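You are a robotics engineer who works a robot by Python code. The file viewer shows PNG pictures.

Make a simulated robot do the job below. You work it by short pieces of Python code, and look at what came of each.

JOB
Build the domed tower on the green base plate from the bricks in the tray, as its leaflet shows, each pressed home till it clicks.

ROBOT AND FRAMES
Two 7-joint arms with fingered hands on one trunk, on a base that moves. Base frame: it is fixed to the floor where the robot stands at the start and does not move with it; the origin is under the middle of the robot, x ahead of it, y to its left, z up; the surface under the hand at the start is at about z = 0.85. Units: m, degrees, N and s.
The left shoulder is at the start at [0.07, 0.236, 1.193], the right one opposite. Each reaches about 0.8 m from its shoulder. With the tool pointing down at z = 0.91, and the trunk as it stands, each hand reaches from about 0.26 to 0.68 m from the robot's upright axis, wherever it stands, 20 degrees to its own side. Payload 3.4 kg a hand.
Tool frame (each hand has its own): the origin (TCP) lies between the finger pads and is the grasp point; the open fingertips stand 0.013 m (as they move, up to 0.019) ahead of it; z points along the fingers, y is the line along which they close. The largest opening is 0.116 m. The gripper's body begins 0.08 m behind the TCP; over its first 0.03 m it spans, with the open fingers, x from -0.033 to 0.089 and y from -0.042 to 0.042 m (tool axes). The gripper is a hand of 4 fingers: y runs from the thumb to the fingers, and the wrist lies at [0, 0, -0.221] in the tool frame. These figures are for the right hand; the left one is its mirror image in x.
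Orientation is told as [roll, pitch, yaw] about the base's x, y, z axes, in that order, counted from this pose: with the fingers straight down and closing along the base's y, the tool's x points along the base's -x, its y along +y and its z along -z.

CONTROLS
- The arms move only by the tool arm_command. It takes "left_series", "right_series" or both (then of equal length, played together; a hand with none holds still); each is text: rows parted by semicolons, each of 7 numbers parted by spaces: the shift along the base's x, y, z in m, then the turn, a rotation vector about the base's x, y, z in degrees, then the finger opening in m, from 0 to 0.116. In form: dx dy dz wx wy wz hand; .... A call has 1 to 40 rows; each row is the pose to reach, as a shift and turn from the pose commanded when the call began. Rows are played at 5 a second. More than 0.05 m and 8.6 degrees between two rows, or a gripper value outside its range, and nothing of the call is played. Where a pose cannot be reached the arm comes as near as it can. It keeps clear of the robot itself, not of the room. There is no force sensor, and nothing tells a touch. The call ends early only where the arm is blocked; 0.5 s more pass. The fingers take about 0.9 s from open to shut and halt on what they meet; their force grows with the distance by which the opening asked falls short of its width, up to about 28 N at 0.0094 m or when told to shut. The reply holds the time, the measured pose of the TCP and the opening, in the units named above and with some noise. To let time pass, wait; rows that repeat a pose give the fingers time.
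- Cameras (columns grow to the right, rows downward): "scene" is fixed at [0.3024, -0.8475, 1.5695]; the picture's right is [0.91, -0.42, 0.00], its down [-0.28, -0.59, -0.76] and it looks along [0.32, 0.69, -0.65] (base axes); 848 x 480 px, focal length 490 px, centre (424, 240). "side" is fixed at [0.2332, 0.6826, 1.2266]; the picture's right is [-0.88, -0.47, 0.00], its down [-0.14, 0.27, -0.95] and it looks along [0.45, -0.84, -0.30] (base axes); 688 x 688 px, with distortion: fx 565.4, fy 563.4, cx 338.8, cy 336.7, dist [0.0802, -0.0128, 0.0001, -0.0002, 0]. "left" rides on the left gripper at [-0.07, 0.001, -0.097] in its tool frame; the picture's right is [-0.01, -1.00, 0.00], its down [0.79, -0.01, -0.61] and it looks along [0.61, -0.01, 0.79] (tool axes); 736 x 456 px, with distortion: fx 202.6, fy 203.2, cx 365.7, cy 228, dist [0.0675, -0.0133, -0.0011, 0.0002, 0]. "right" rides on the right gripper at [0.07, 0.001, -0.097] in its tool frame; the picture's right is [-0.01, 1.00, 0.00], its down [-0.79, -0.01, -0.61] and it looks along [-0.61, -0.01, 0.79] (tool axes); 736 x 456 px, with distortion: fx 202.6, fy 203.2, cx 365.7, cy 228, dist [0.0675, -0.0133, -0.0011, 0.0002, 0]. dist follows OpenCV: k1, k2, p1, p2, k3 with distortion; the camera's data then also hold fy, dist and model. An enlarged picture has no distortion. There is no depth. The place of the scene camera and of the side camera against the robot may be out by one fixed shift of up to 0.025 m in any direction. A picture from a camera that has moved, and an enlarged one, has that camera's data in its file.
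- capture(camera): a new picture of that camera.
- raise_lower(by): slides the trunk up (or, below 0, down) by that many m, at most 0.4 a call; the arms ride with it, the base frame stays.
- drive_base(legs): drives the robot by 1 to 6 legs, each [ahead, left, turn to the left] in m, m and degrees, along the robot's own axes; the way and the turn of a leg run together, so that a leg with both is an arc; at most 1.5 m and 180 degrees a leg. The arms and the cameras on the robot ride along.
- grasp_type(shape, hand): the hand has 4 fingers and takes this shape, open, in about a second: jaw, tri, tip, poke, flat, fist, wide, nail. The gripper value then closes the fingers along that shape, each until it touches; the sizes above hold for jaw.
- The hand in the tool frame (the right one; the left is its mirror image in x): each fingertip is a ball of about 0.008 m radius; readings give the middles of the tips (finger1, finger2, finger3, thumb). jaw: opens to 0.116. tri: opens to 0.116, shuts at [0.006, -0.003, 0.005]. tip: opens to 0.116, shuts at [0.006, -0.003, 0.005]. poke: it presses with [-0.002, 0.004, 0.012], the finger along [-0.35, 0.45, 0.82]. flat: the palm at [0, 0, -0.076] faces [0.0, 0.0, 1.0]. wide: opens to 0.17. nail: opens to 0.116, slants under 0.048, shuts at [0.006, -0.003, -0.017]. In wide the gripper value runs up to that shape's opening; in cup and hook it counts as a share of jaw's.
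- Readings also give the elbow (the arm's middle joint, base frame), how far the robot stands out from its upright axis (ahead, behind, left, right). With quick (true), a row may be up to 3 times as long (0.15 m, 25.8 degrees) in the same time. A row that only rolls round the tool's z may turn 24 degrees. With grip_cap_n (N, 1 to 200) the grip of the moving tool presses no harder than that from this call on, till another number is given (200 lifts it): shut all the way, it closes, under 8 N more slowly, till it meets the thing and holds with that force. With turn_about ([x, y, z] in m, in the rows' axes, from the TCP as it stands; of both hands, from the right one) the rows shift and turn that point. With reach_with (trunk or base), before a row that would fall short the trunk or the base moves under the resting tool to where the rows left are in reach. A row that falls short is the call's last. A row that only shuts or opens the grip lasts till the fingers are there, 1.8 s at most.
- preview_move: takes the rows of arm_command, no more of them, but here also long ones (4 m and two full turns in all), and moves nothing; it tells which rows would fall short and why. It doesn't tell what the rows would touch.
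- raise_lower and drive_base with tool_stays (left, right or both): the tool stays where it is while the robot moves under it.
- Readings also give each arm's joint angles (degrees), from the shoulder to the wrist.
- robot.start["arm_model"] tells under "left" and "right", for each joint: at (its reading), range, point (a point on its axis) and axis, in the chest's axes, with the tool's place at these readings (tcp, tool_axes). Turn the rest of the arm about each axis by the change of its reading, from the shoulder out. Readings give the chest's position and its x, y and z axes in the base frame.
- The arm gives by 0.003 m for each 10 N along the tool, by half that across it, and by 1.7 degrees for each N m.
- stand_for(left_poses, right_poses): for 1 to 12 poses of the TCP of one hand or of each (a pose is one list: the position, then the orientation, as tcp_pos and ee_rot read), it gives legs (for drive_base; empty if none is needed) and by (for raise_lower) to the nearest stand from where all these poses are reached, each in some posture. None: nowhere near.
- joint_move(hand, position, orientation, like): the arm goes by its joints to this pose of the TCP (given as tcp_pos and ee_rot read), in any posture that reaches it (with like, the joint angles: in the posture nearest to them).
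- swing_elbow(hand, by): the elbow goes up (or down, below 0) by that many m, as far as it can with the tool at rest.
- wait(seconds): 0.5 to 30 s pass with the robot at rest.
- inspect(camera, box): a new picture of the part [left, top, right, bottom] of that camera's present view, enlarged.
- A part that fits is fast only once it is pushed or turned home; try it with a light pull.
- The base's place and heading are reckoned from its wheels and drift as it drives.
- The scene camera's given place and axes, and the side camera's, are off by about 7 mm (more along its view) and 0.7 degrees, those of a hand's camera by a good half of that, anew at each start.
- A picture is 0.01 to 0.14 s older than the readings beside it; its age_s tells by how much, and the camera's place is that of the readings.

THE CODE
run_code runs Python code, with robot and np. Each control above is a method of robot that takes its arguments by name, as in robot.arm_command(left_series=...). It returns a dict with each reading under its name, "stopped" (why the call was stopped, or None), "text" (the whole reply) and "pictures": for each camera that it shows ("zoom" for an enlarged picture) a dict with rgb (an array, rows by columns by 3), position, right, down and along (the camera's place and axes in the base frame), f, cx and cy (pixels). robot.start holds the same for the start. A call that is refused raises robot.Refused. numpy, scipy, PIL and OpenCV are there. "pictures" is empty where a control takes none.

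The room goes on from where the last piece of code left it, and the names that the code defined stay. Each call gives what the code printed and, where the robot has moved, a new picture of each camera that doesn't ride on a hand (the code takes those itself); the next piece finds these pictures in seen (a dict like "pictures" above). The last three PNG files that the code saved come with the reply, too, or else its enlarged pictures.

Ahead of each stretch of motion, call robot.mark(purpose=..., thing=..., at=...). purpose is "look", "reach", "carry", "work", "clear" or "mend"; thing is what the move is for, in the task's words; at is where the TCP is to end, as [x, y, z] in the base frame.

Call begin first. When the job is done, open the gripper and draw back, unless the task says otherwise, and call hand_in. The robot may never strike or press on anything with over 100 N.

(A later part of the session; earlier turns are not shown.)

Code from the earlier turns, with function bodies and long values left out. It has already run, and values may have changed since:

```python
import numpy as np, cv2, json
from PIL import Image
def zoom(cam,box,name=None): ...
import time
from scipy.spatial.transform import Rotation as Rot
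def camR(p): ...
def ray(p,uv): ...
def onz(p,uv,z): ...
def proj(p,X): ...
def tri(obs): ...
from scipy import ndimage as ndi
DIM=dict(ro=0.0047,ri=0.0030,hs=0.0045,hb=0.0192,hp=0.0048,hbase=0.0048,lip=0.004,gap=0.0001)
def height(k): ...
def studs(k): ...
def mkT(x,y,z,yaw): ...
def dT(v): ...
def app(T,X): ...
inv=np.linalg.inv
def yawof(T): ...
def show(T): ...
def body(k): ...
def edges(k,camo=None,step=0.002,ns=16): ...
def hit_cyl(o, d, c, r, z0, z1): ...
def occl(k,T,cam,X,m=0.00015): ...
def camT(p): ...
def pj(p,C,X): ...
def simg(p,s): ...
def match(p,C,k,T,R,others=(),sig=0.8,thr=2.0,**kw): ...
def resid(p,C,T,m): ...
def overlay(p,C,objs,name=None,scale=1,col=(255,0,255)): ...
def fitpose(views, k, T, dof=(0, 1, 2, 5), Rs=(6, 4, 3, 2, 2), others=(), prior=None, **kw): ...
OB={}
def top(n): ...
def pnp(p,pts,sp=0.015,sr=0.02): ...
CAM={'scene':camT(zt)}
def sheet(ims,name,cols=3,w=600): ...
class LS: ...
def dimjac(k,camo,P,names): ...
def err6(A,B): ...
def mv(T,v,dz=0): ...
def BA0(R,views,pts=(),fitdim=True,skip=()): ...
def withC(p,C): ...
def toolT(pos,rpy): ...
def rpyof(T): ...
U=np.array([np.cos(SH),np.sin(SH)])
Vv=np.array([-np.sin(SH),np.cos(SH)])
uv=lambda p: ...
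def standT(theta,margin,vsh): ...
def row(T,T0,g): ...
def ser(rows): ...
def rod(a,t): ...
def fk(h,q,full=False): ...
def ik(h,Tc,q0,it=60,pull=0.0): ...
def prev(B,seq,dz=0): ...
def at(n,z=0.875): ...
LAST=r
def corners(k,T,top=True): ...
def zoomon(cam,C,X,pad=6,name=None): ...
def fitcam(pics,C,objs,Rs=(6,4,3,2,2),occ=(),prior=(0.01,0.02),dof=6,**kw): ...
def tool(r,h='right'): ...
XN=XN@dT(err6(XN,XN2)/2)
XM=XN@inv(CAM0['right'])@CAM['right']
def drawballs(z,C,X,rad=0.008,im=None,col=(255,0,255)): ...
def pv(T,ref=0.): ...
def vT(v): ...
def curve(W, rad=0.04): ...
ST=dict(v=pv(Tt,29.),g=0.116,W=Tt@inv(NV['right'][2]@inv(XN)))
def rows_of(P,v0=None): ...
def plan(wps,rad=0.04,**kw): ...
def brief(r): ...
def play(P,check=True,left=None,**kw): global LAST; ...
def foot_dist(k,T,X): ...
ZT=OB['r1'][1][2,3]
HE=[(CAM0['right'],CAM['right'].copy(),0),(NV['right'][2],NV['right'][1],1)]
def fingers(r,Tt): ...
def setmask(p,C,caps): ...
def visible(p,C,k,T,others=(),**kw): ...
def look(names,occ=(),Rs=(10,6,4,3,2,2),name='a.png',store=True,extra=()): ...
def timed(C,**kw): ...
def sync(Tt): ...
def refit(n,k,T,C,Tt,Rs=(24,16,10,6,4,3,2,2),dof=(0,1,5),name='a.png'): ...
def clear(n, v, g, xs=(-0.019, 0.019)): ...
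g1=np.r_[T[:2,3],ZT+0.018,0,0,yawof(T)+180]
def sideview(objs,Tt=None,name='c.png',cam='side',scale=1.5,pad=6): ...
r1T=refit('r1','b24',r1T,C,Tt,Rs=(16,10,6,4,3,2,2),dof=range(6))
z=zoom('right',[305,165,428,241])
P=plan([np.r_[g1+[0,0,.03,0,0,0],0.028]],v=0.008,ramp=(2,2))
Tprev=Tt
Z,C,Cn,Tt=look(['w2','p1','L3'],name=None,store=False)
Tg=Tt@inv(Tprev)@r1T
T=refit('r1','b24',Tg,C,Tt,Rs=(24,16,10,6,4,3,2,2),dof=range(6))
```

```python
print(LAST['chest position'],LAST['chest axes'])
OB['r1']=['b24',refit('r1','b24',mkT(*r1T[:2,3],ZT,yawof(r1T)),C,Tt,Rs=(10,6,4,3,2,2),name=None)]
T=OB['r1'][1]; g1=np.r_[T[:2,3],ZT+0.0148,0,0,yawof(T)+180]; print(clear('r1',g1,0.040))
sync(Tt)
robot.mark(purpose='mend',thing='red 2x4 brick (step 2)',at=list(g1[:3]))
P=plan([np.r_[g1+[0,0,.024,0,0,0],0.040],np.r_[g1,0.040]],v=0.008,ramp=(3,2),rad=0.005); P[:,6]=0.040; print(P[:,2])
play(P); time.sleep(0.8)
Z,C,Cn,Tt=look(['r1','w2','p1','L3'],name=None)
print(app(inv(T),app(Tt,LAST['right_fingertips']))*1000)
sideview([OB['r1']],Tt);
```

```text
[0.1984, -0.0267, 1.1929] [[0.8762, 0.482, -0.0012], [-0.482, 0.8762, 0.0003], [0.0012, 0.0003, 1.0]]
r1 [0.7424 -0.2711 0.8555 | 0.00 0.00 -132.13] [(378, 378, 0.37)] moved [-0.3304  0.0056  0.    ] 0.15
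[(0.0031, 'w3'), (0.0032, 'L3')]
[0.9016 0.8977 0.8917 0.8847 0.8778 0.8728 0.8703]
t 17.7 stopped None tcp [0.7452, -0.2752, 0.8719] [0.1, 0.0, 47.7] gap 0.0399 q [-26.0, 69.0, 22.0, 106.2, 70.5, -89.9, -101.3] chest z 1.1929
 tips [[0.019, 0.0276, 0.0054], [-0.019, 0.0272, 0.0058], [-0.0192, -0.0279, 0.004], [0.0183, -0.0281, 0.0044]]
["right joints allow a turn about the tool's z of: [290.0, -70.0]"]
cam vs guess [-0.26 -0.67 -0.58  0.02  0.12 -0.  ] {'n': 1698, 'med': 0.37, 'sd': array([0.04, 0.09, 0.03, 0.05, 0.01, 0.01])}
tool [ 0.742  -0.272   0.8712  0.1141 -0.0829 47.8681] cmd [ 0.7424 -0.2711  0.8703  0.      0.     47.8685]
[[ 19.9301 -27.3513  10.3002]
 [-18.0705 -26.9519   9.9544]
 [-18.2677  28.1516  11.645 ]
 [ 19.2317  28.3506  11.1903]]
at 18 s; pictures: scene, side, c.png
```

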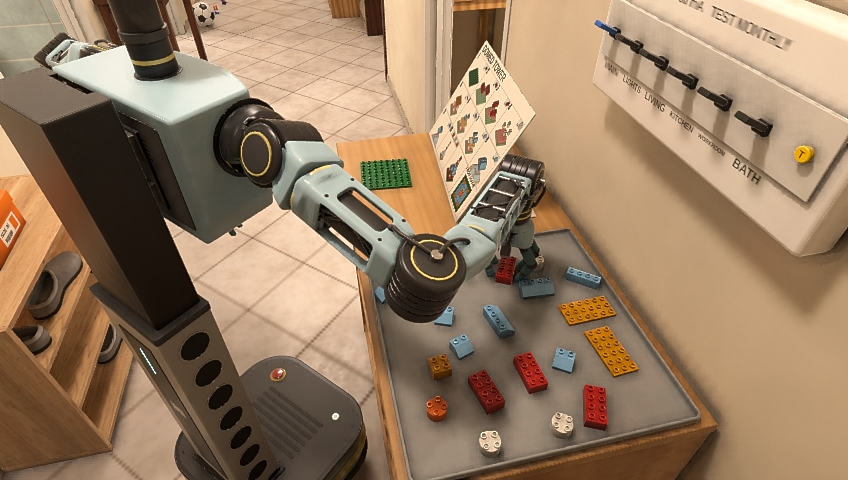

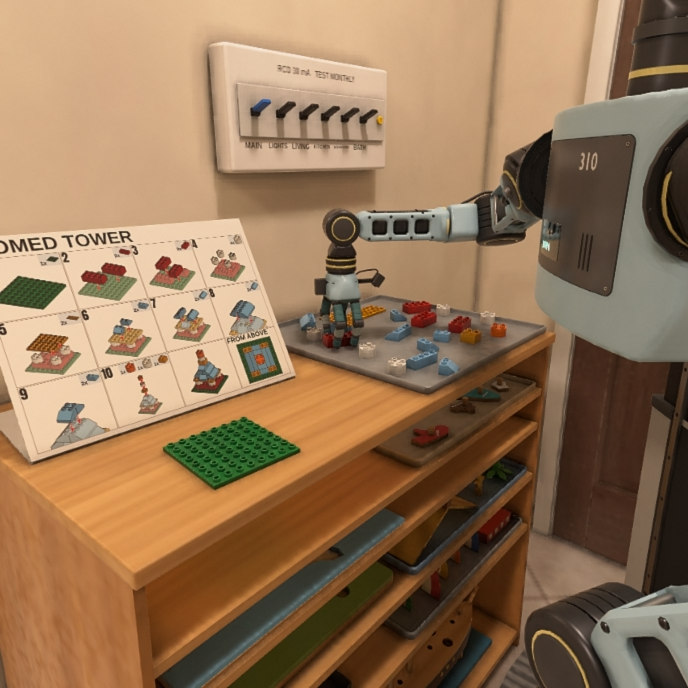

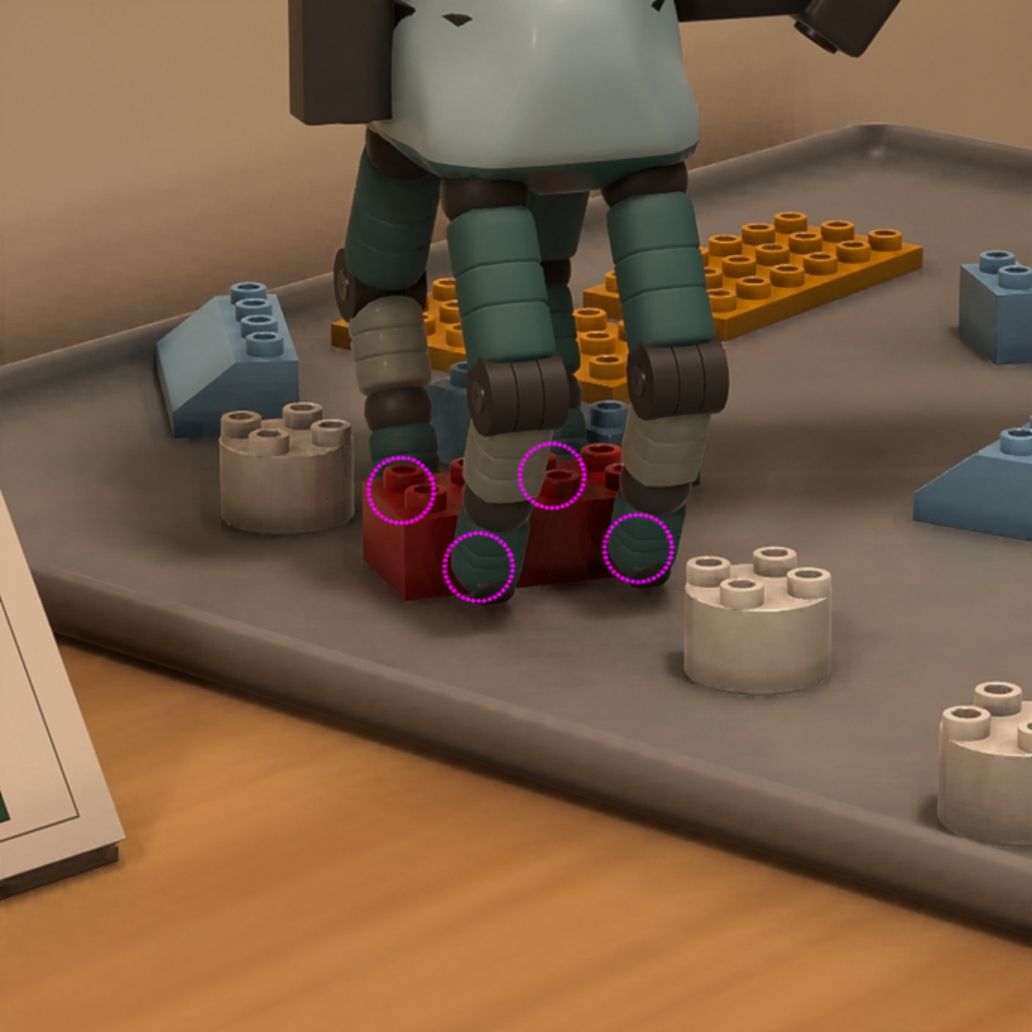

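```python
play([np.r_[ST['v'],0.022]],check=False,grip_cap_n=5); time.sleep(0.8); print(LAST['chest position'],LAST['chest axes'])
r1T=OB.pop('r1')[1]
Z,C,Cn,Tt=look(['w2','p1','L3'],name=None,store=False)
r1T=refit('r1','b24',r1T,C,Tt,Rs=(16,10,6,4,3,2,2),dof=range(6))
print(app(inv(r1T),app(Tt,LAST['right_fingertips']))*1000)
```

```text
t 19.1 stopped None tcp [0.7454, -0.2752, 0.8754] [0.0, -0.1, 47.7] gap 0.0242 q [-26.2, 68.9, 22.6, 106.4, 70.5, -90.2, -101.5] chest z 1.1926
 tips [[0.0186, 0.0187, 0.0039], [-0.0189, 0.019, 0.0033], [-0.0187, -0.0189, 0.0039], [0.0184, -0.0191, 0.0047]]
["right joints allow a turn about the tool's z of: [290.0, -70.0]"]
[0.1979, -0.0264, 1.1926] [[0.8762, 0.4819, -0.0002], [-0.4819, 0.8762, -0.0005], [-0.0001, 0.0005, 1.0]]
cam vs guess [-0.54 -1.32 -0.64 -0.08 -0.05 -0.11] {'n': 1115, 'med': 0.33, 'sd': array([0.06, 0.1 , 0.04, 0.06, 0.02, 0.01])}
tool [ 0.7414 -0.2723  0.874  -0.0252 -0.2874 47.8617] cmd [ 0.7424 -0.2711  0.8703  0.      0.     47.8685]
r1 [0.7421 -0.2712 0.8555 | 0.27 0.03 -132.02] [(292, 292, 0.37)] moved [-0.3237 -0.1375 -0.052 ] 0.12
[[ 19.7598 -18.489   14.6217]
 [-17.7378 -18.7056  15.3888]
 [-17.4595  19.1909  14.6243]
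 [ 19.637   19.3075  13.6593]]
at 19 s; pictures: scene, side, a.png
```

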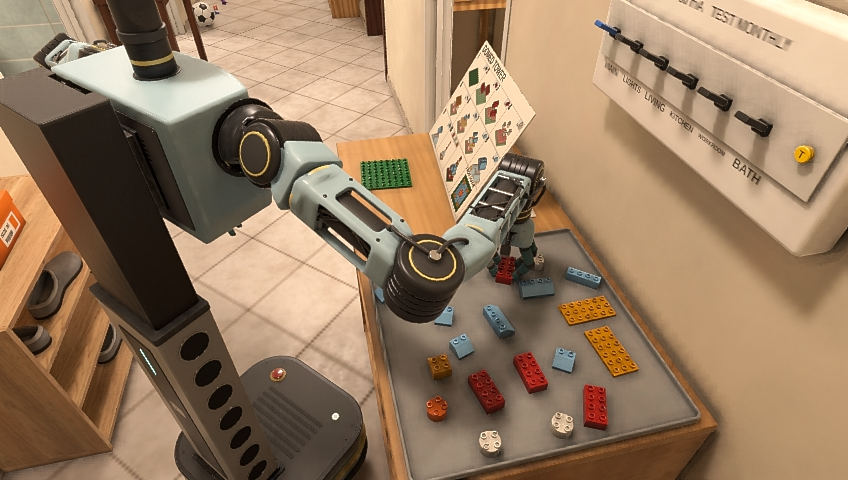

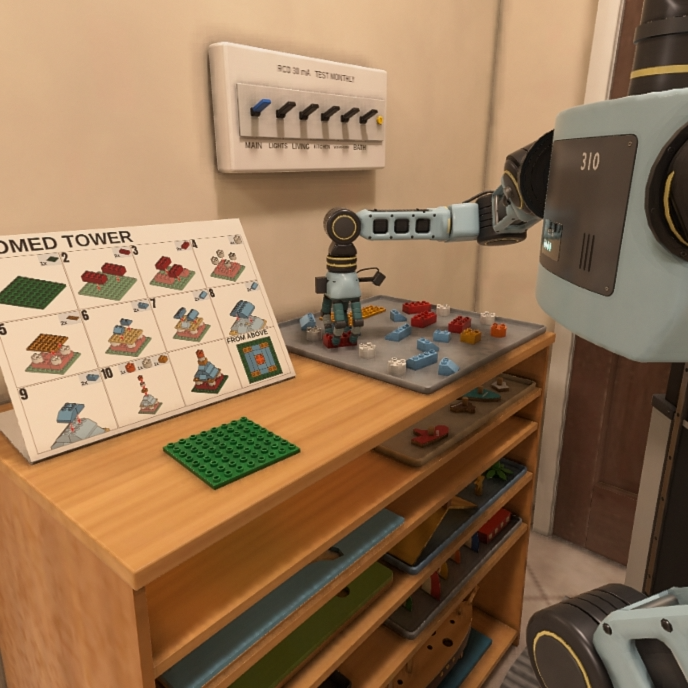

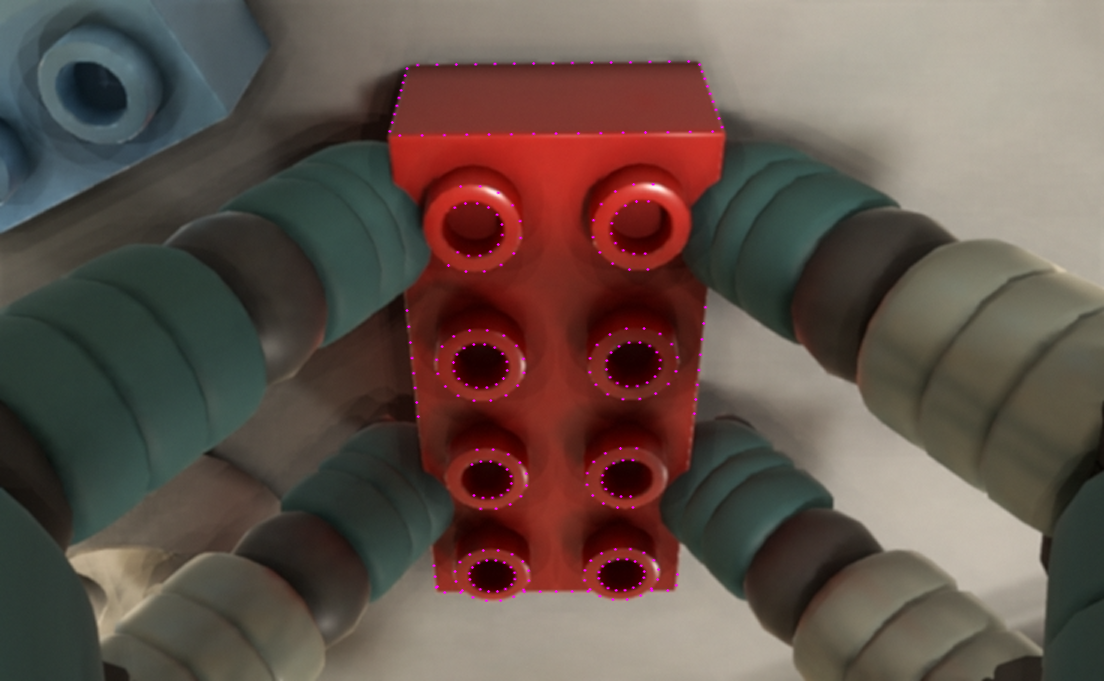

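```python
robot.mark(purpose='carry',thing='red 2x4 brick (step 2)',at=list(g1[:3]+[0,0,.022]))
P=plan([np.r_[g1+[0,0,.022,0,0,0],0.022]],v=0.007,ramp=(2,2))
play(P,check=False); time.sleep(0.8)
Tprev=Tt
Z,C,Cn,Tt=look(['w2','p1','L3'],name=None,store=False)
Tg=Tt@inv(Tprev)@r1T
T=refit('r1','b24',Tg,C,Tt,Rs=(30,24,16,10,6,4,3,2,2),dof=range(6))
sideview([('b24',T)],Tt); print(app(inv(T),app(Tt,LAST['right_fingertips']))*1000)
```

```text
t 20.8 stopped None tcp [0.7458, -0.2746, 0.8927] [0.1, 0.0, 47.7] gap 0.0237 q [-26.3, 69.1, 25.7, 107.6, 71.6, -93.4, -101.2] chest z 1.1931
 tips [[0.0185, 0.0189, 0.0049], [-0.0189, 0.019, 0.0033], [-0.0187, -0.0189, 0.0039], [0.0184, -0.0191, 0.0047]]
["right joints allow a turn about the tool's z of: [280.0, -70.0]"]
cam vs guess [-0.05  0.28 -0.35 -0.08 -0.06 -0.09] {'n': 1478, 'med': 0.32, 'sd': array([0.07, 0.1 , 0.05, 0.05, 0.02, 0.01])}
tool [ 0.7422 -0.2722  0.8925  0.08   -0.1562 47.8625] cmd [ 0.7424 -0.2711  0.8923  0.      0.     47.8685]
r1 [0.7428 -0.2712 0.8735 | 0.67 0.19 -132.37] [(293, 295, 0.38)] moved [ 0.0325 -0.0255 -0.3882] -0.35
[[ 19.7024 -18.4873  14.2736]
 [-17.6979 -18.7171  15.8518]
 [-17.6499  19.1724  14.7563]
 [ 19.4495  19.5114  13.9765]]
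at 21 s; pictures: scene, side, a.png, c.png
```

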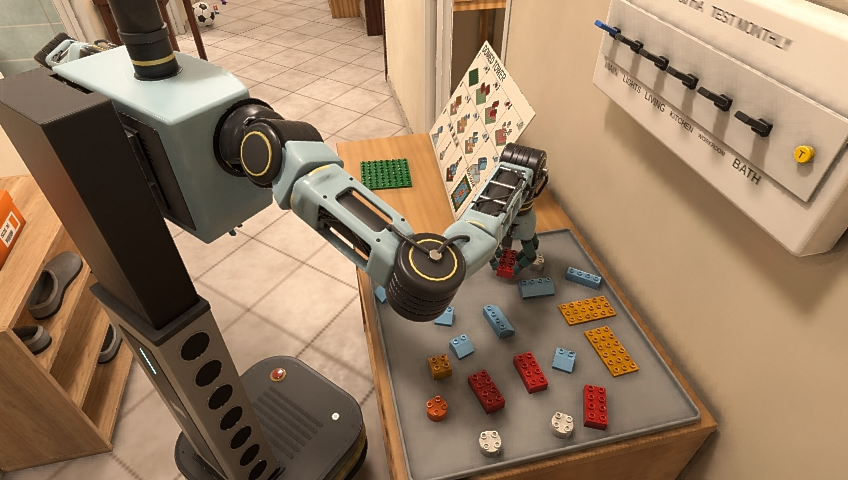

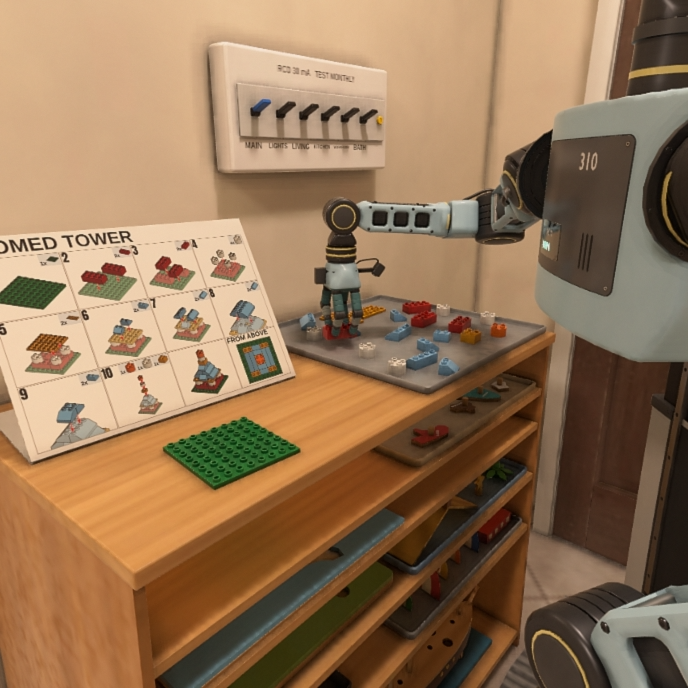

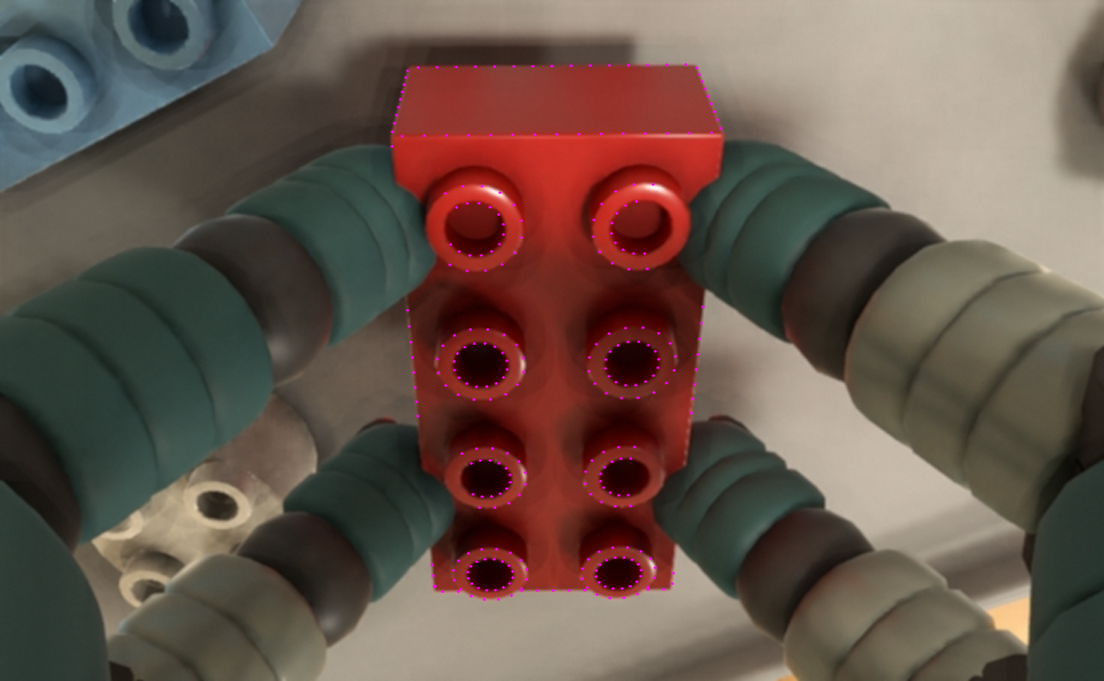

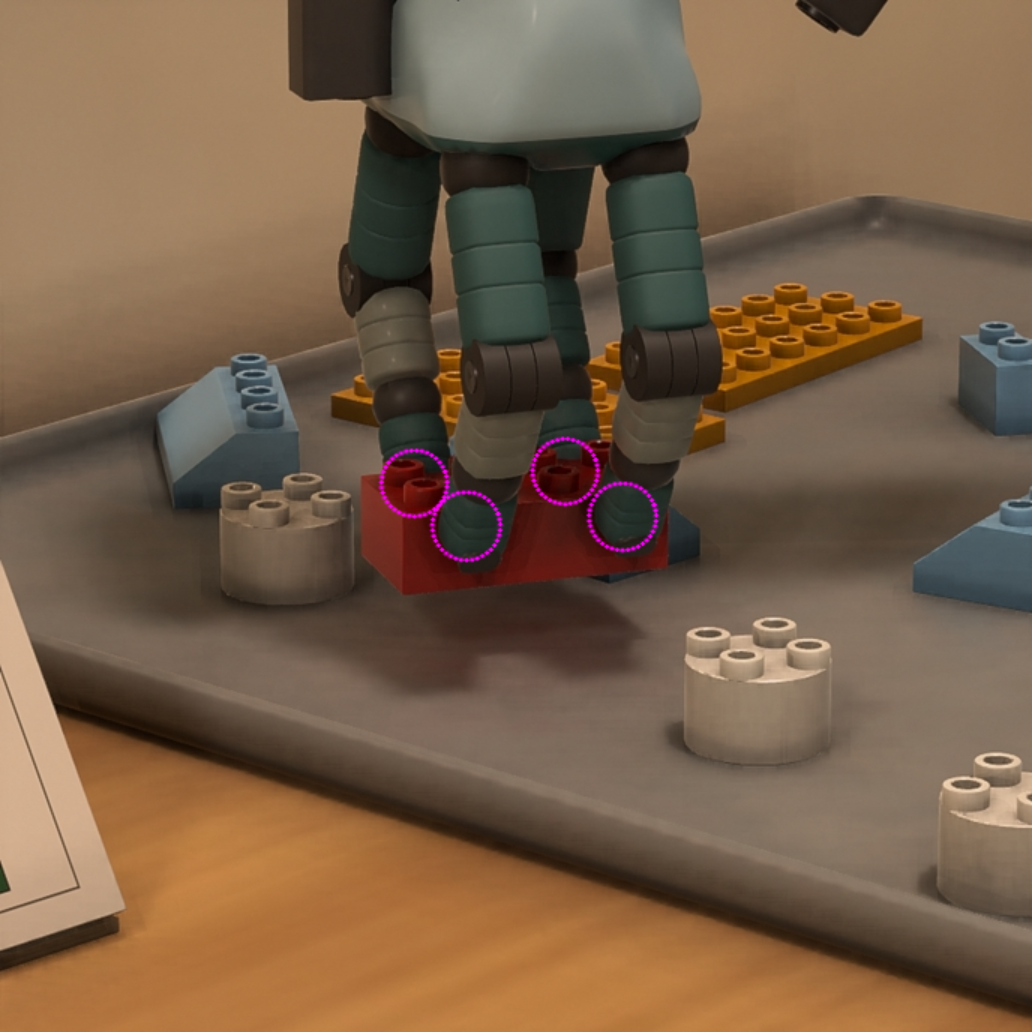

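```python
G=inv(Tt)@T; print('in hand',show(G)); HELD=['b24',G]
DIM['hb']=0.0190
def slot(x,y,z,yaw): return OB['base'][1]@mkT(x*1e-3,y*1e-3,DIM['hbase']+z,yaw)
def toolfor(Tobj,G,ref): return pv(Tobj@inv(G),ref)
def up(T,d): N=T.copy(); N[2,3]+=d; return N
def W3(u,v,z): return np.r_[u*U+v*Vv,z]
TG=slot(-32,16,0,-90)
sync(Tt); vh=toolfor(up(TG,0.011),G,70); print(vh)
g=ST['g']; v0=ST['v']
wps=[np.r_[v0[:2],0.925,0,0,v0[5],g],np.r_[W3(0.655,0.07,0.925),0,0,(v0[5]+vh[5])/2,g],np.r_[vh[:2],0.915,vh[3:],g],np.r_[vh,g]]
P=plan(wps,rad=[0.025,0.1,0.03]); print(len(P))
robot.mark(purpose='carry',thing='red 2x4 brick (step 2)',at=list(vh[:3]))
play(P); time.sleep(1.0)
f=robot.capture(camera='right')['pictures']['right']
Cg=ST['W']@camT(f)@inv(XN)@XM
overlay(f,Cg,[tuple(OB['base']),('b24',Cg@inv(XM)@G)],'a.png',scale=2);
```

```text
in hand [-0.0011 0.0001 0.0189 | -179.25 -0.04 0.23]
[ 0.6356  0.1998  0.8866  0.7495  0.0351 71.7959]
15
t 25.6 stopped None tcp [0.6398, 0.1977, 0.886] [0.6, 0.4, 71.8] gap 0.0228 q [64.9, 12.3, -70.9, 77.7, 63.7, -96.8, -73.3] chest z 1.1927
 tips [[0.0196, 0.0197, 0.005], [-0.0191, 0.02, 0.0044], [-0.0193, -0.0195, 0.0055], [0.0184, -0.0191, 0.0047]]
["right joints allow a turn about the tool's z of: [260.0, -100.0]"]
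at 26 s; pictures: scene, side, a.png
```

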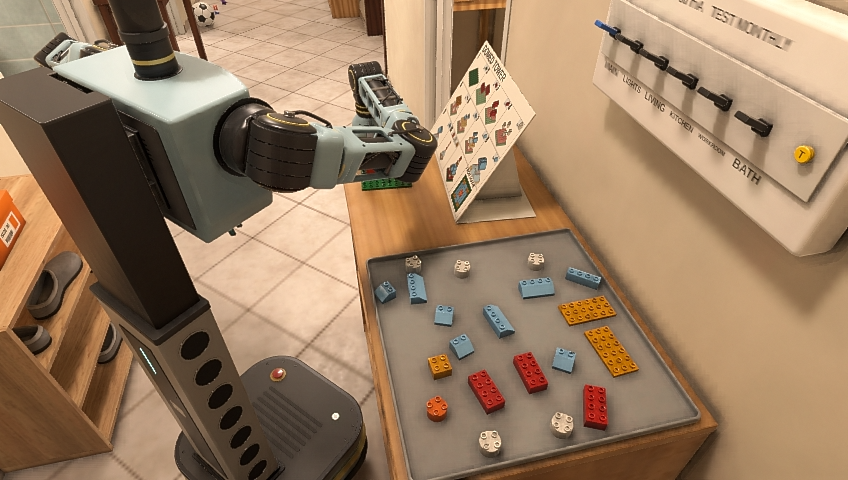

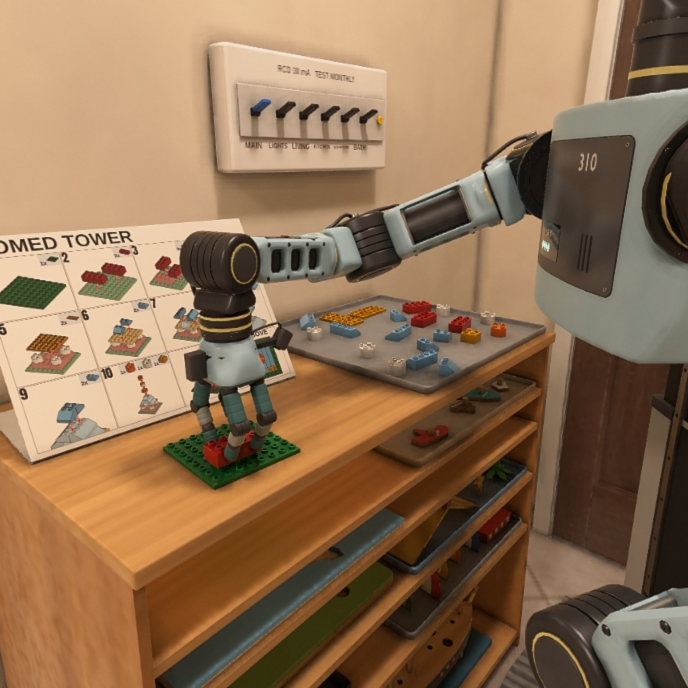

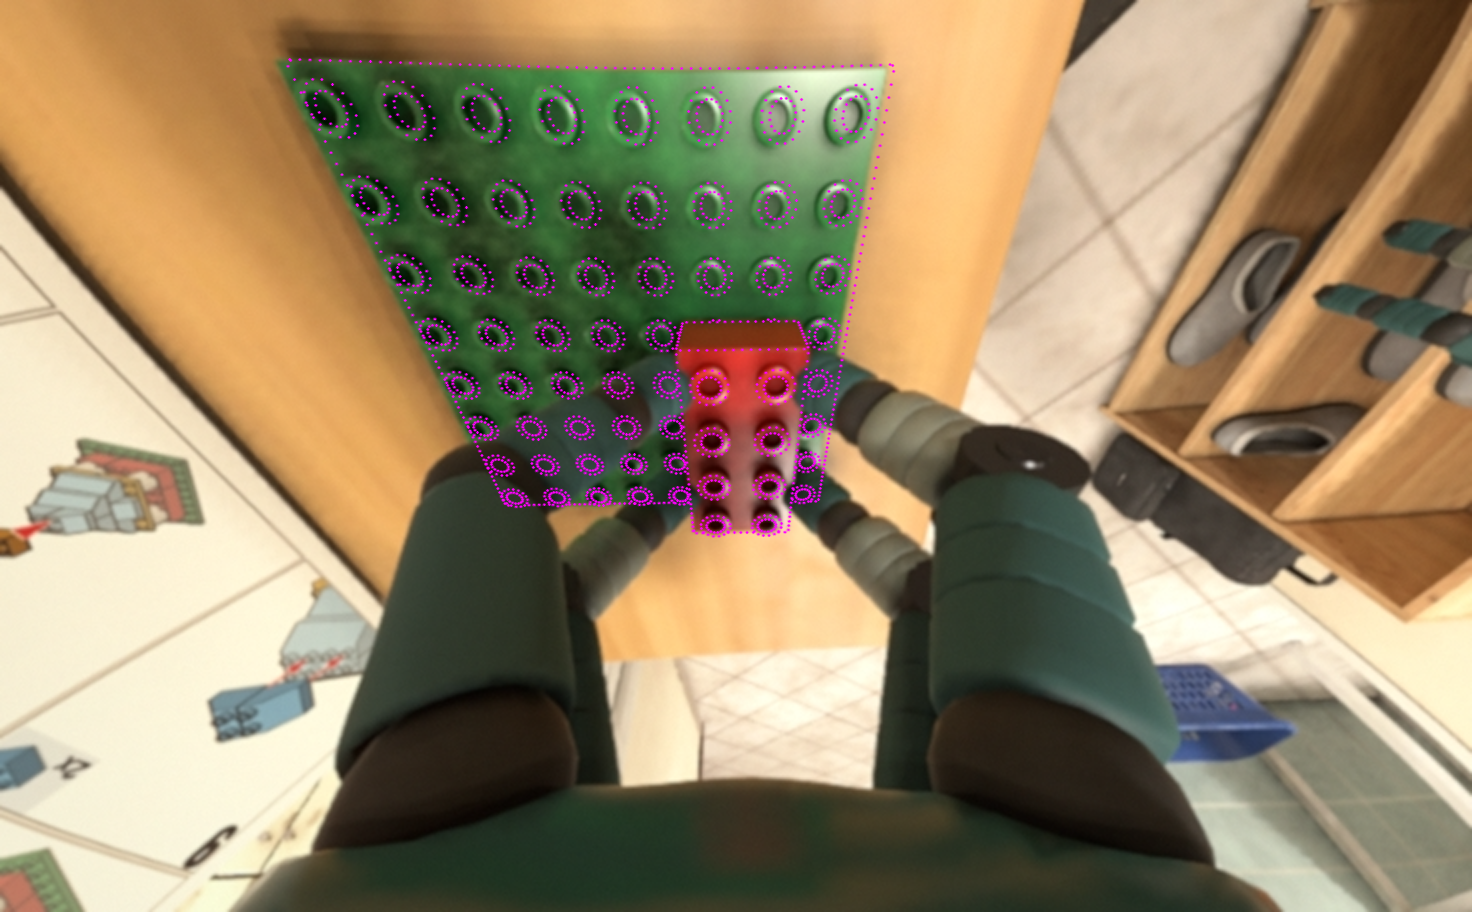

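```python
BUILT={}   # name -> (kind, pose in plate frame)
def built(): 
    B=OB['base'][1]; return [('base',B)]+[(k,B@T) for k,T in BUILT.values()]
def settle():
    a=None
    for i in range(6):
        f=robot.capture(camera='right')['pictures']['right']; b=np.array(f['position'])
        if a is not None and abs(a-b).max()<0.00011: break
        a=b; time.sleep(0.5)
    return f
def errstr(T,TG):
    E=inv(OB['base'][1]); d=E[:3,:3]@(T[:3,3]-TG[:3,3])*1000; e=np.degrees(E[:3,:3]@Rot.from_matrix(T[:3,:3]@TG[:3,:3].T).as_rotvec())
    return 'd(mm) %.2f %.2f %.2f  rot %.2f %.2f %.2f'%(*d,*e)
def sidefit(extra,caps,Rs=(6,4,3,2),move=True):
    # side picture of the build; refit the plate (with all on it)
    ob=built(); X=np.concatenate([corners(*o) for o in ob[:1]]); zb=zoomon('side',CAM['side'],X,pad=2); setmask(zb,CAM['side'],caps)
    B0=OB['base'][1]; B,i=fitpose([(zb,CAM['side'])],'base',B0,Rs=Rs,others=ob[1:]+extra,step=0.003,ns=10,dof=(0,1,5))
    print('plate',errstr(B,B0),i)
    if move and (np.linalg.norm(B[:3,3]-B0[:3,3])>0.00015 or abs(yawof(B)-yawof(B0))>0.1): OB['base'][1]=B; print('  plate pose updated')
    return zb
def measure(k,Tguess=None,TGf=None,Rs=(14,10,6,4,3,2,2),store=True,name='a.png',inhand=True,dof=range(6),prior=None):
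    f=settle(); Cn=camT(f); Cg=ST['W']@Cn@inv(XN)@XM; Tt=Cg@inv(XM)
    T=Tt@HELD[1] if Tguess is None else Tguess
    caps=fingers(LAST,Tt); zb=sidefit([(k,T)],caps); ob=built()
    zh=zoomon('right',Cg,corners(k,T),pad=10)
    B=OB['base'][1]; Z=[zh]
    for a in (-1,1):
        for b in (-1,1):
            X=app(B,[[a*x,b*y,z] for x in (0,.064) for y in (0,.064) for z in (0,max(.01,min(0.05,T[2,3]-B[2,3])))])
            z=zoomon('right',Cg,X,pad=0)
            if z is not None: Z.append(z)
    for z in Z+[f]: setmask(z,Cg,caps)
    C,i=fitcam([f],Cg,ob,Rs=(4,3,2),occ=[(k,T)],prior=(0.002,0.004),step=0.003,ns=10)
    if Tguess is None: T=C@inv(XM)@HELD[1]
    C,i=fitcam(Z,C,ob,Rs=(6,4,3,2),occ=[(k,T)],prior=(0.003,0.005),step=0.002,ns=12)
    print('cam vs guess',(err6(Cg,C)*[1e3,1e3,1e3,57,57,57]).round(2),i)
    if store: HE.append((Cn,C,1))
    Tt=C@inv(XM); caps=fingers(LAST,Tt); setmask(zh,C,caps)
    if Tguess is None: T=Tt@HELD[1]
    T1,i1=fitpose([(zh,C)],k,T,dof=dof,Rs=Rs,others=ob,step=0.001,prior=prior or [.003]*3+[.1]*3)
    zs=zoomon('side',CAM['side'],corners(k,T1)); setmask(zs,CAM['side'],caps)
    T2,i2=fitpose([(zh,C),(zs,CAM['side'])],k,T1,dof=dof,Rs=(6,4,3,2,2),others=ob,step=0.001,prior=prior or [.003]*3+[.1]*3)
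    if TGf is not None: TG=TGf(); print('hand cam:',errstr(T1,TG),i1); print('both    :',errstr(T2,TG),i2)
    print('tool-cmd',((pv(Tt,ST['v'][5])-ST['v'])*[1e3,1e3,1e3,1,1,1]).round(2))
    if inhand: HELD[1]=inv(Tt)@T2; print('in hand',show(HELD[1]))
    if name:
        a=overlay(zh,C,[(k,T2)]+ob); b=overlay(zs,CAM['side'],[(k,T2)]); 
        a=cv2.resize(a,None,fx=1.4,fy=1.4); b=cv2.resize(b,(a.shape[0],a.shape[0])) if False else b
        S=np.zeros((max(a.shape[0],b.shape[0]),a.shape[1]+b.shape[1],3),np.uint8); S[:a.shape[0],:a.shape[1]]=a; S[:b.shape[0],a.shape[1]:]=b
        Image.fromarray(S).save(name)
    MZ.update(zh=zh,zs=zs,C=C,Z=Z)
    return T2,Tt
MZ={}
TGf=lambda:slot(-32,16,0,-90)
T,Tt=measure('b24',TGf=TGf)
```

```text
plate d(mm) 0.01 0.06 0.00  rot 0.00 0.00 -0.02 [(824, 855, 0.2)]
cam vs guess [ 1.61  0.92 -1.34  0.08 -0.1  -0.23] {'n': 1312, 'med': 0.86, 'sd': array([0.21, 0.2 , 0.09, 0.09, 0.08, 0.05])}
hand cam: d(mm) -0.44 0.96 12.52  rot -0.52 0.02 0.17 [(390, 393, 0.38)]
both    : d(mm) -0.47 0.84 12.65  rot -0.63 0.09 0.21 [(390, 392, 0.42), (134, 219, 0.72)]
tool-cmd [ 0.16  1.14  1.81 -0.21  0.38  0.15]
in hand [-0.0010 0.0005 0.0191 | -179.55 0.22 0.17]
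at 26 s; pictures: a.png
```

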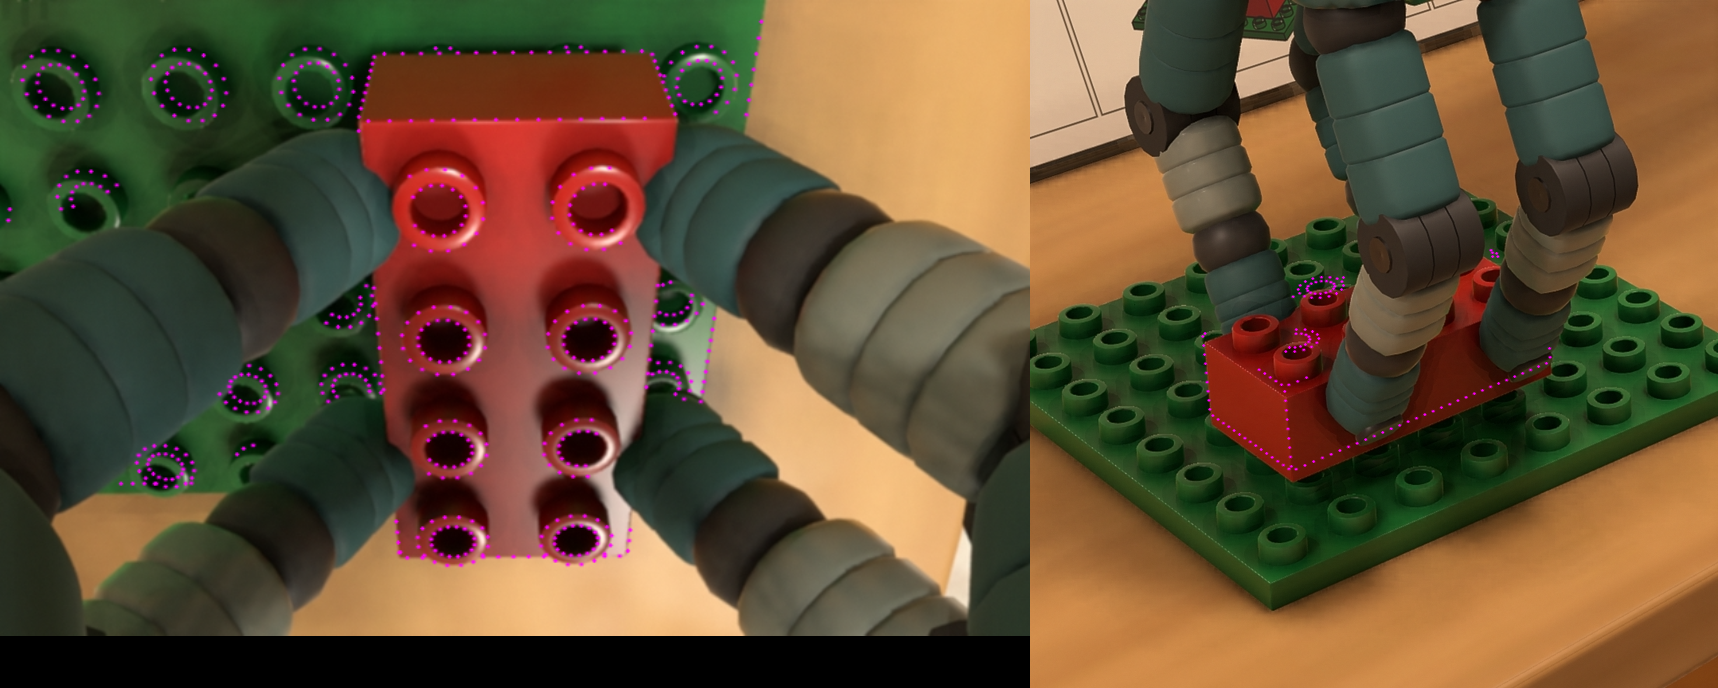

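```python
RNG=np.random.default_rng(0)
def profiles(p,C,k,T,R,others,sig=1.2,**kw):
    P,D,G=visible(p,C,k,T,others,**kw)
    if len(P)<4: return None
    X=app(T,P); uv=pj(p,C,X); t=pj(p,C,app(T,P+D*1e-4))-uv; t/=np.linalg.norm(t,axis=1)[:,None]+1e-12
    n=np.c_[-t[:,1],t[:,0]]; s=np.arange(-R-1,R+1.01,0.5); I=simg(p,sig); pr=0
    for w in (-1.5,0,1.5):
        q=uv[:,None,:]+s[None,:,None]*n[:,None,:]+w*t[:,None,:]
        pr=pr+cv2.remap(I,q[...,0].astype(np.float32),q[...,1].astype(np.float32),cv2.INTER_LINEAR,borderMode=cv2.BORDER_REPLICATE)/3
    g=np.linalg.norm(pr[:,4:]-pr[:,:-4],axis=2); g=g/(g+8); g=g-g.mean(1,keepdims=True)
    return dict(P=P,uv=uv,n=n,g=g.astype(np.float32),R=R,w=np.where((G==1)|(G==2),1.,1.5))
def gsearch(items,sd,N=2500,maxn=1500):
    # items: (prof, fun(v)->uv); maximise the edge score over v
    J=[];Gs=[];Wt=[]; nd=len(sd); sd=np.array(sd,float)
    for pf,fun in items:
        J.append(np.array([((fun(np.eye(nd)[j]*1e-5)-pf['uv'])*pf['n']).sum(1)/1e-5 for j in range(nd)]).T); Gs.append(pf['g']); Wt.append(pf['w'])
    J=np.concatenate(J); Gs=np.concatenate(Gs); Wt=np.concatenate(Wt)
    if len(J)>maxn: i=RNG.choice(len(J),maxn,replace=False); J,Gs,Wt=J[i],Gs[i],Wt[i]
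    L=Gs.shape[1]; c=(L-1)/2; ar=np.arange(len(J))[None,:]; Wt=Wt/Wt.sum()
    def score(V,Gb):
        i=np.rint((V@J.T)*2+c).astype(int); ok=(i>=0)&(i<L)
        return (np.where(ok,Gb[ar,np.clip(i,0,L-1)],0)@Wt)-0.002*((V/sd)**2).sum(1)
    V=RNG.normal(size=(N,nd))*sd; V[0]=0
    # step shape: mixes the prior with directions the pictures see little of
    H=J.T@J/len(J); 
    for it,(b,px) in enumerate(((5,4),(4,3),(3,2.2),(2,1.6),(1,1.2),(0.5,.8),(0.5,.5),(0.5,.35))):
        Gb=ndi.gaussian_filter1d(Gs,b,axis=1,mode='constant'); s=score(V,Gb); o=np.argsort(-s)[:max(8,80>>it)]
        E=V[o]; Cv=np.linalg.inv(H*nd/px**2+np.diag(1/(sd*0.6)**2))
        V=np.r_[E,E[RNG.integers(len(E),size=N//2)]+RNG.multivariate_normal(np.zeros(nd),Cv,N//2)]
    return E[0],float(s[o[0]])
def inview(p,C,k,T):
    c=app(inv(C),T[:3,3])[0]
    if c[2]<0.02 or np.hypot(c[0],c[1])/c[2]>2.2: return False
    u=pj(p,C,corners(k,T)); H,W=p['rgb'].shape[:2]
    return not(u[:,0].max()<0 or u[:,1].max()<0 or u[:,0].min()>W or u[:,1].min()>H)
def gcam(pics,C,objs,occ=(),sd=(.0015,.003),R=36):
    items=[]; allo=list(objs)+list(occ)
    for p in pics:
        for i,(k,T) in enumerate(objs):
            if not inview(p,C,k,T): continue
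            pf=profiles(p,C,k,T,R,[o for j,o in enumerate(allo) if j!=i and np.linalg.norm(o[1][:3,3]-T[:3,3])<0.2],step=0.002,ns=12)
            if pf: items.append((pf,lambda v,p=p,X=app(T,pf['P']):pj(p,C@dT(v),X)))
    v,s=gsearch(items,np.repeat(sd,3)); return C@dT(v),s
def mvw(T,v,piv=None):
    c=T[:3,3] if piv is None else piv; R=Rot.from_rotvec(v[3:]).as_matrix(); N=T.copy(); N[:3,:3]=R@T[:3,:3]; N[:3,3]=R@(T[:3,3]-c)+c+v[:3]; return N
def gpose(views,k,T,others=(),sd=(.0012,)*3+(.02,)*3,R=40,rep=1):
    for _ in range(rep):
        items=[]; piv=app(T,[0,0,height(k)*0.7])[0]
        for p,C in views:
            pf=profiles(p,C,k,T,R,others,step=0.001)
            if pf: items.append((pf,lambda v,p=p,C=C,P=pf['P'],T=T,piv=piv:pj(p,C,app(mvw(T,v,piv),P))))
        v,s=gsearch(items,sd); T=mvw(T,v,piv)
    return T,s
def measure(k,Tguess=None,TGf=None,store=True,name='a.png',inhand=True,sd=(.001,)*3+(.02,)*3,rep=1):
    f=settle(); Cn=camT(f); Cg=ST['W']@Cn@inv(XN)@XM; Tt=Cg@inv(XM)
    T=Tt@HELD[1] if Tguess is None else Tguess
    caps=fingers(LAST,Tt); zb=sidefit([(k,T)],caps); ob=built()
    zh=zoomon('right',Cg,corners(k,T),pad=10)
    B=OB['base'][1]; Z=[zh] if zh is not None else []
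    for a in (-1,1):
        for b in (-1,1):
            X=app(B,[[a*x,b*y,z] for x in (0,.064) for y in (0,.064) for z in (0,max(.01,min(0.05,T[2,3]-B[2,3])))])
            z=zoomon('right',Cg,X,pad=0)
            if z is not None: Z.append(z)
    for z in Z: setmask(z,Cg,caps)
    C,s=gcam(Z,Cg,ob,occ=[(k,T)])
    if Tguess is None: T=C@inv(XM)@HELD[1]
    C,i=fitcam(Z,C,ob,Rs=(3,2,2),occ=[(k,T)],prior=(0.003,0.005),step=0.002,ns=12)
    print('cam vs guess',(err6(Cg,C)*[1e3,1e3,1e3,57,57,57]).round(2),round(s,3),i)
    if store: HE.append((Cn,C,1))
    Tt=C@inv(XM); caps=fingers(LAST,Tt)
    if Tguess is None: T=Tt@HELD[1]
    zs=zoomon('side',CAM['side'],corners(k,T)); setmask(zs,CAM['side'],caps); V=[(zs,CAM['side'])]
    if zh is not None: setmask(zh,C,caps); V=[(zh,C)]+V
    T1,s=gpose(V,k,T,ob,sd=sd,rep=rep)
    T2,i2=fitpose(V,k,T1,dof=range(6),Rs=(4,3,2,2),others=ob,step=0.001,prior=[.003]*3+[.1]*3)
    if TGf is not None: print('OFFSET  :',errstr(T2,TGf()),round(s,3),i2)
    print('tool-cmd',((pv(Tt,ST['v'][5])-ST['v'])*[1e3,1e3,1e3,1,1,1]).round(2))
    if inhand: HELD[1]=inv(Tt)@T2; print('in hand',show(HELD[1]))
    if name:
        b=overlay(zs,CAM['side'],[(k,T2)]); a=cv2.resize(overlay(zh,C,[(k,T2)]+ob),None,fx=1.4,fy=1.4) if zh is not None else b
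        S=np.zeros((max(a.shape[0],b.shape[0]),a.shape[1]+b.shape[1],3),np.uint8); S[:a.shape[0],:a.shape[1]]=a; S[:b.shape[0],a.shape[1]:]=b
        Image.fromarray(S).save(name)
    MZ.update(zh=zh,zs=zs,C=C,Z=Z)
    return T2,Tt
HE.pop(); HELD[1]=G
t0=time.time(); T,Tt=measure('b24',TGf=TGf); print(time.time()-t0)
```

```text
plate d(mm) 0.01 0.06 0.00  rot 0.00 0.00 -0.02 [(822, 855, 0.19)]
cam vs guess [ 1.9  -0.55  0.48  0.11 -0.04 -0.16] 0.3 {'n': 1652, 'med': 0.36, 'sd': array([0.12, 0.13, 0.06, 0.05, 0.05, 0.03])}
OFFSET  : d(mm) -0.82 0.92 10.01  rot -0.47 -0.16 0.08 0.432 [(389, 391, 0.42), (219, 221, 0.21)]
tool-cmd [-0.3   1.16 -0.56 -0.12  0.41  0.13]
in hand [-0.0012 0.0003 0.0193 | -179.21 0.02 0.28]
7.999523878097534
at 26 s; pictures: a.png
```

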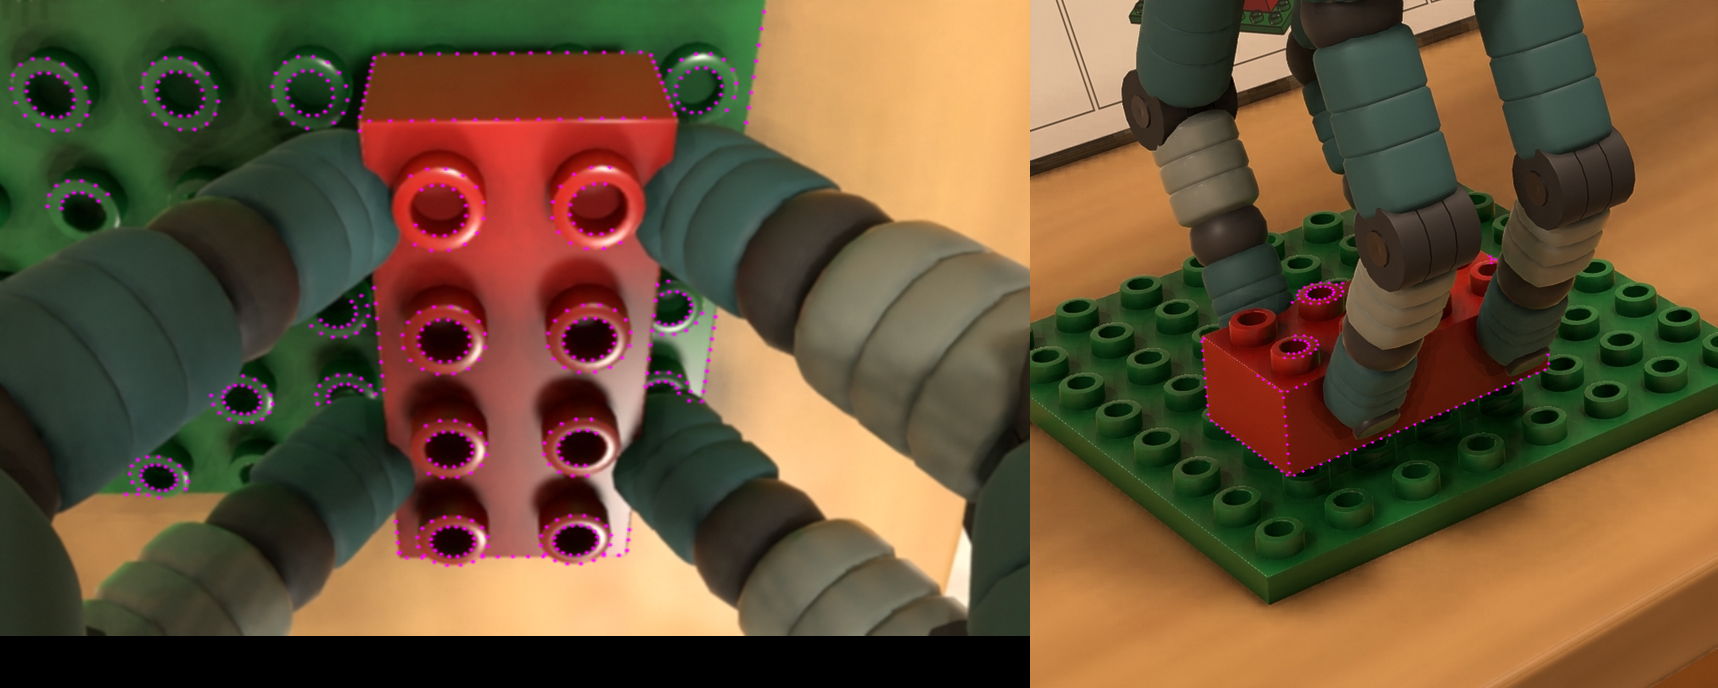

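```python
sync(Tt); G=HELD[1]; g=ST['g']
vs=toolfor(TGf(),G,70)
P=np.array([np.r_[vs+[0,0,d,0,0,0],g] for d in (.008,.006,.004,.002,.0005)])
robot.mark(purpose='carry',thing='red 2x4 brick (step 2)',at=list(vs[:3]))
play(P,check=False); print(LAST['chest position'],LAST['chest axes'])
T,Tt=measure('b24',TGf=TGf,store=False)
```

```text
t 27.2 stopped None tcp [0.6387, 0.1976, 0.8789] [0.6, 0.0, 71.8] gap 0.0237 q [64.1, 12.7, -71.2, 77.8, 63.0, -95.7, -73.5] chest z 1.1928
 tips [[0.0189, 0.019, 0.0036], [-0.0189, 0.0195, 0.0039], [-0.0192, -0.0184, 0.0044], [0.0184, -0.0191, 0.0047]]
["right joints allow a turn about the tool's z of: [270.0, -100.0]"]
[0.1984, -0.0238, 1.1928] [[0.8762, 0.482, -0.0015], [-0.482, 0.8762, -0.0012], [0.0008, 0.0018, 1.0]]
plate d(mm) 0.37 -0.14 0.00  rot 0.00 0.00 -0.03 [(760, 777, 0.18)]
  plate pose updated
cam vs guess [1.84 0.31 0.23 0.14 0.   0.01] 0.294 {'n': 1507, 'med': 0.37, 'sd': array([0.1 , 0.12, 0.05, 0.05, 0.04, 0.03])}
OFFSET  : d(mm) -0.01 -0.03 3.67  rot -0.18 0.03 0.05 0.399 [(371, 376, 0.43), (219, 220, 0.25)]
tool-cmd [ 0.23 -0.02  1.7  -0.24  0.08  0.06]
in hand [-0.0010 0.0003 0.0179 | -179.48 0.12 0.31]
at 27 s; pictures: scene, side, a.png
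```

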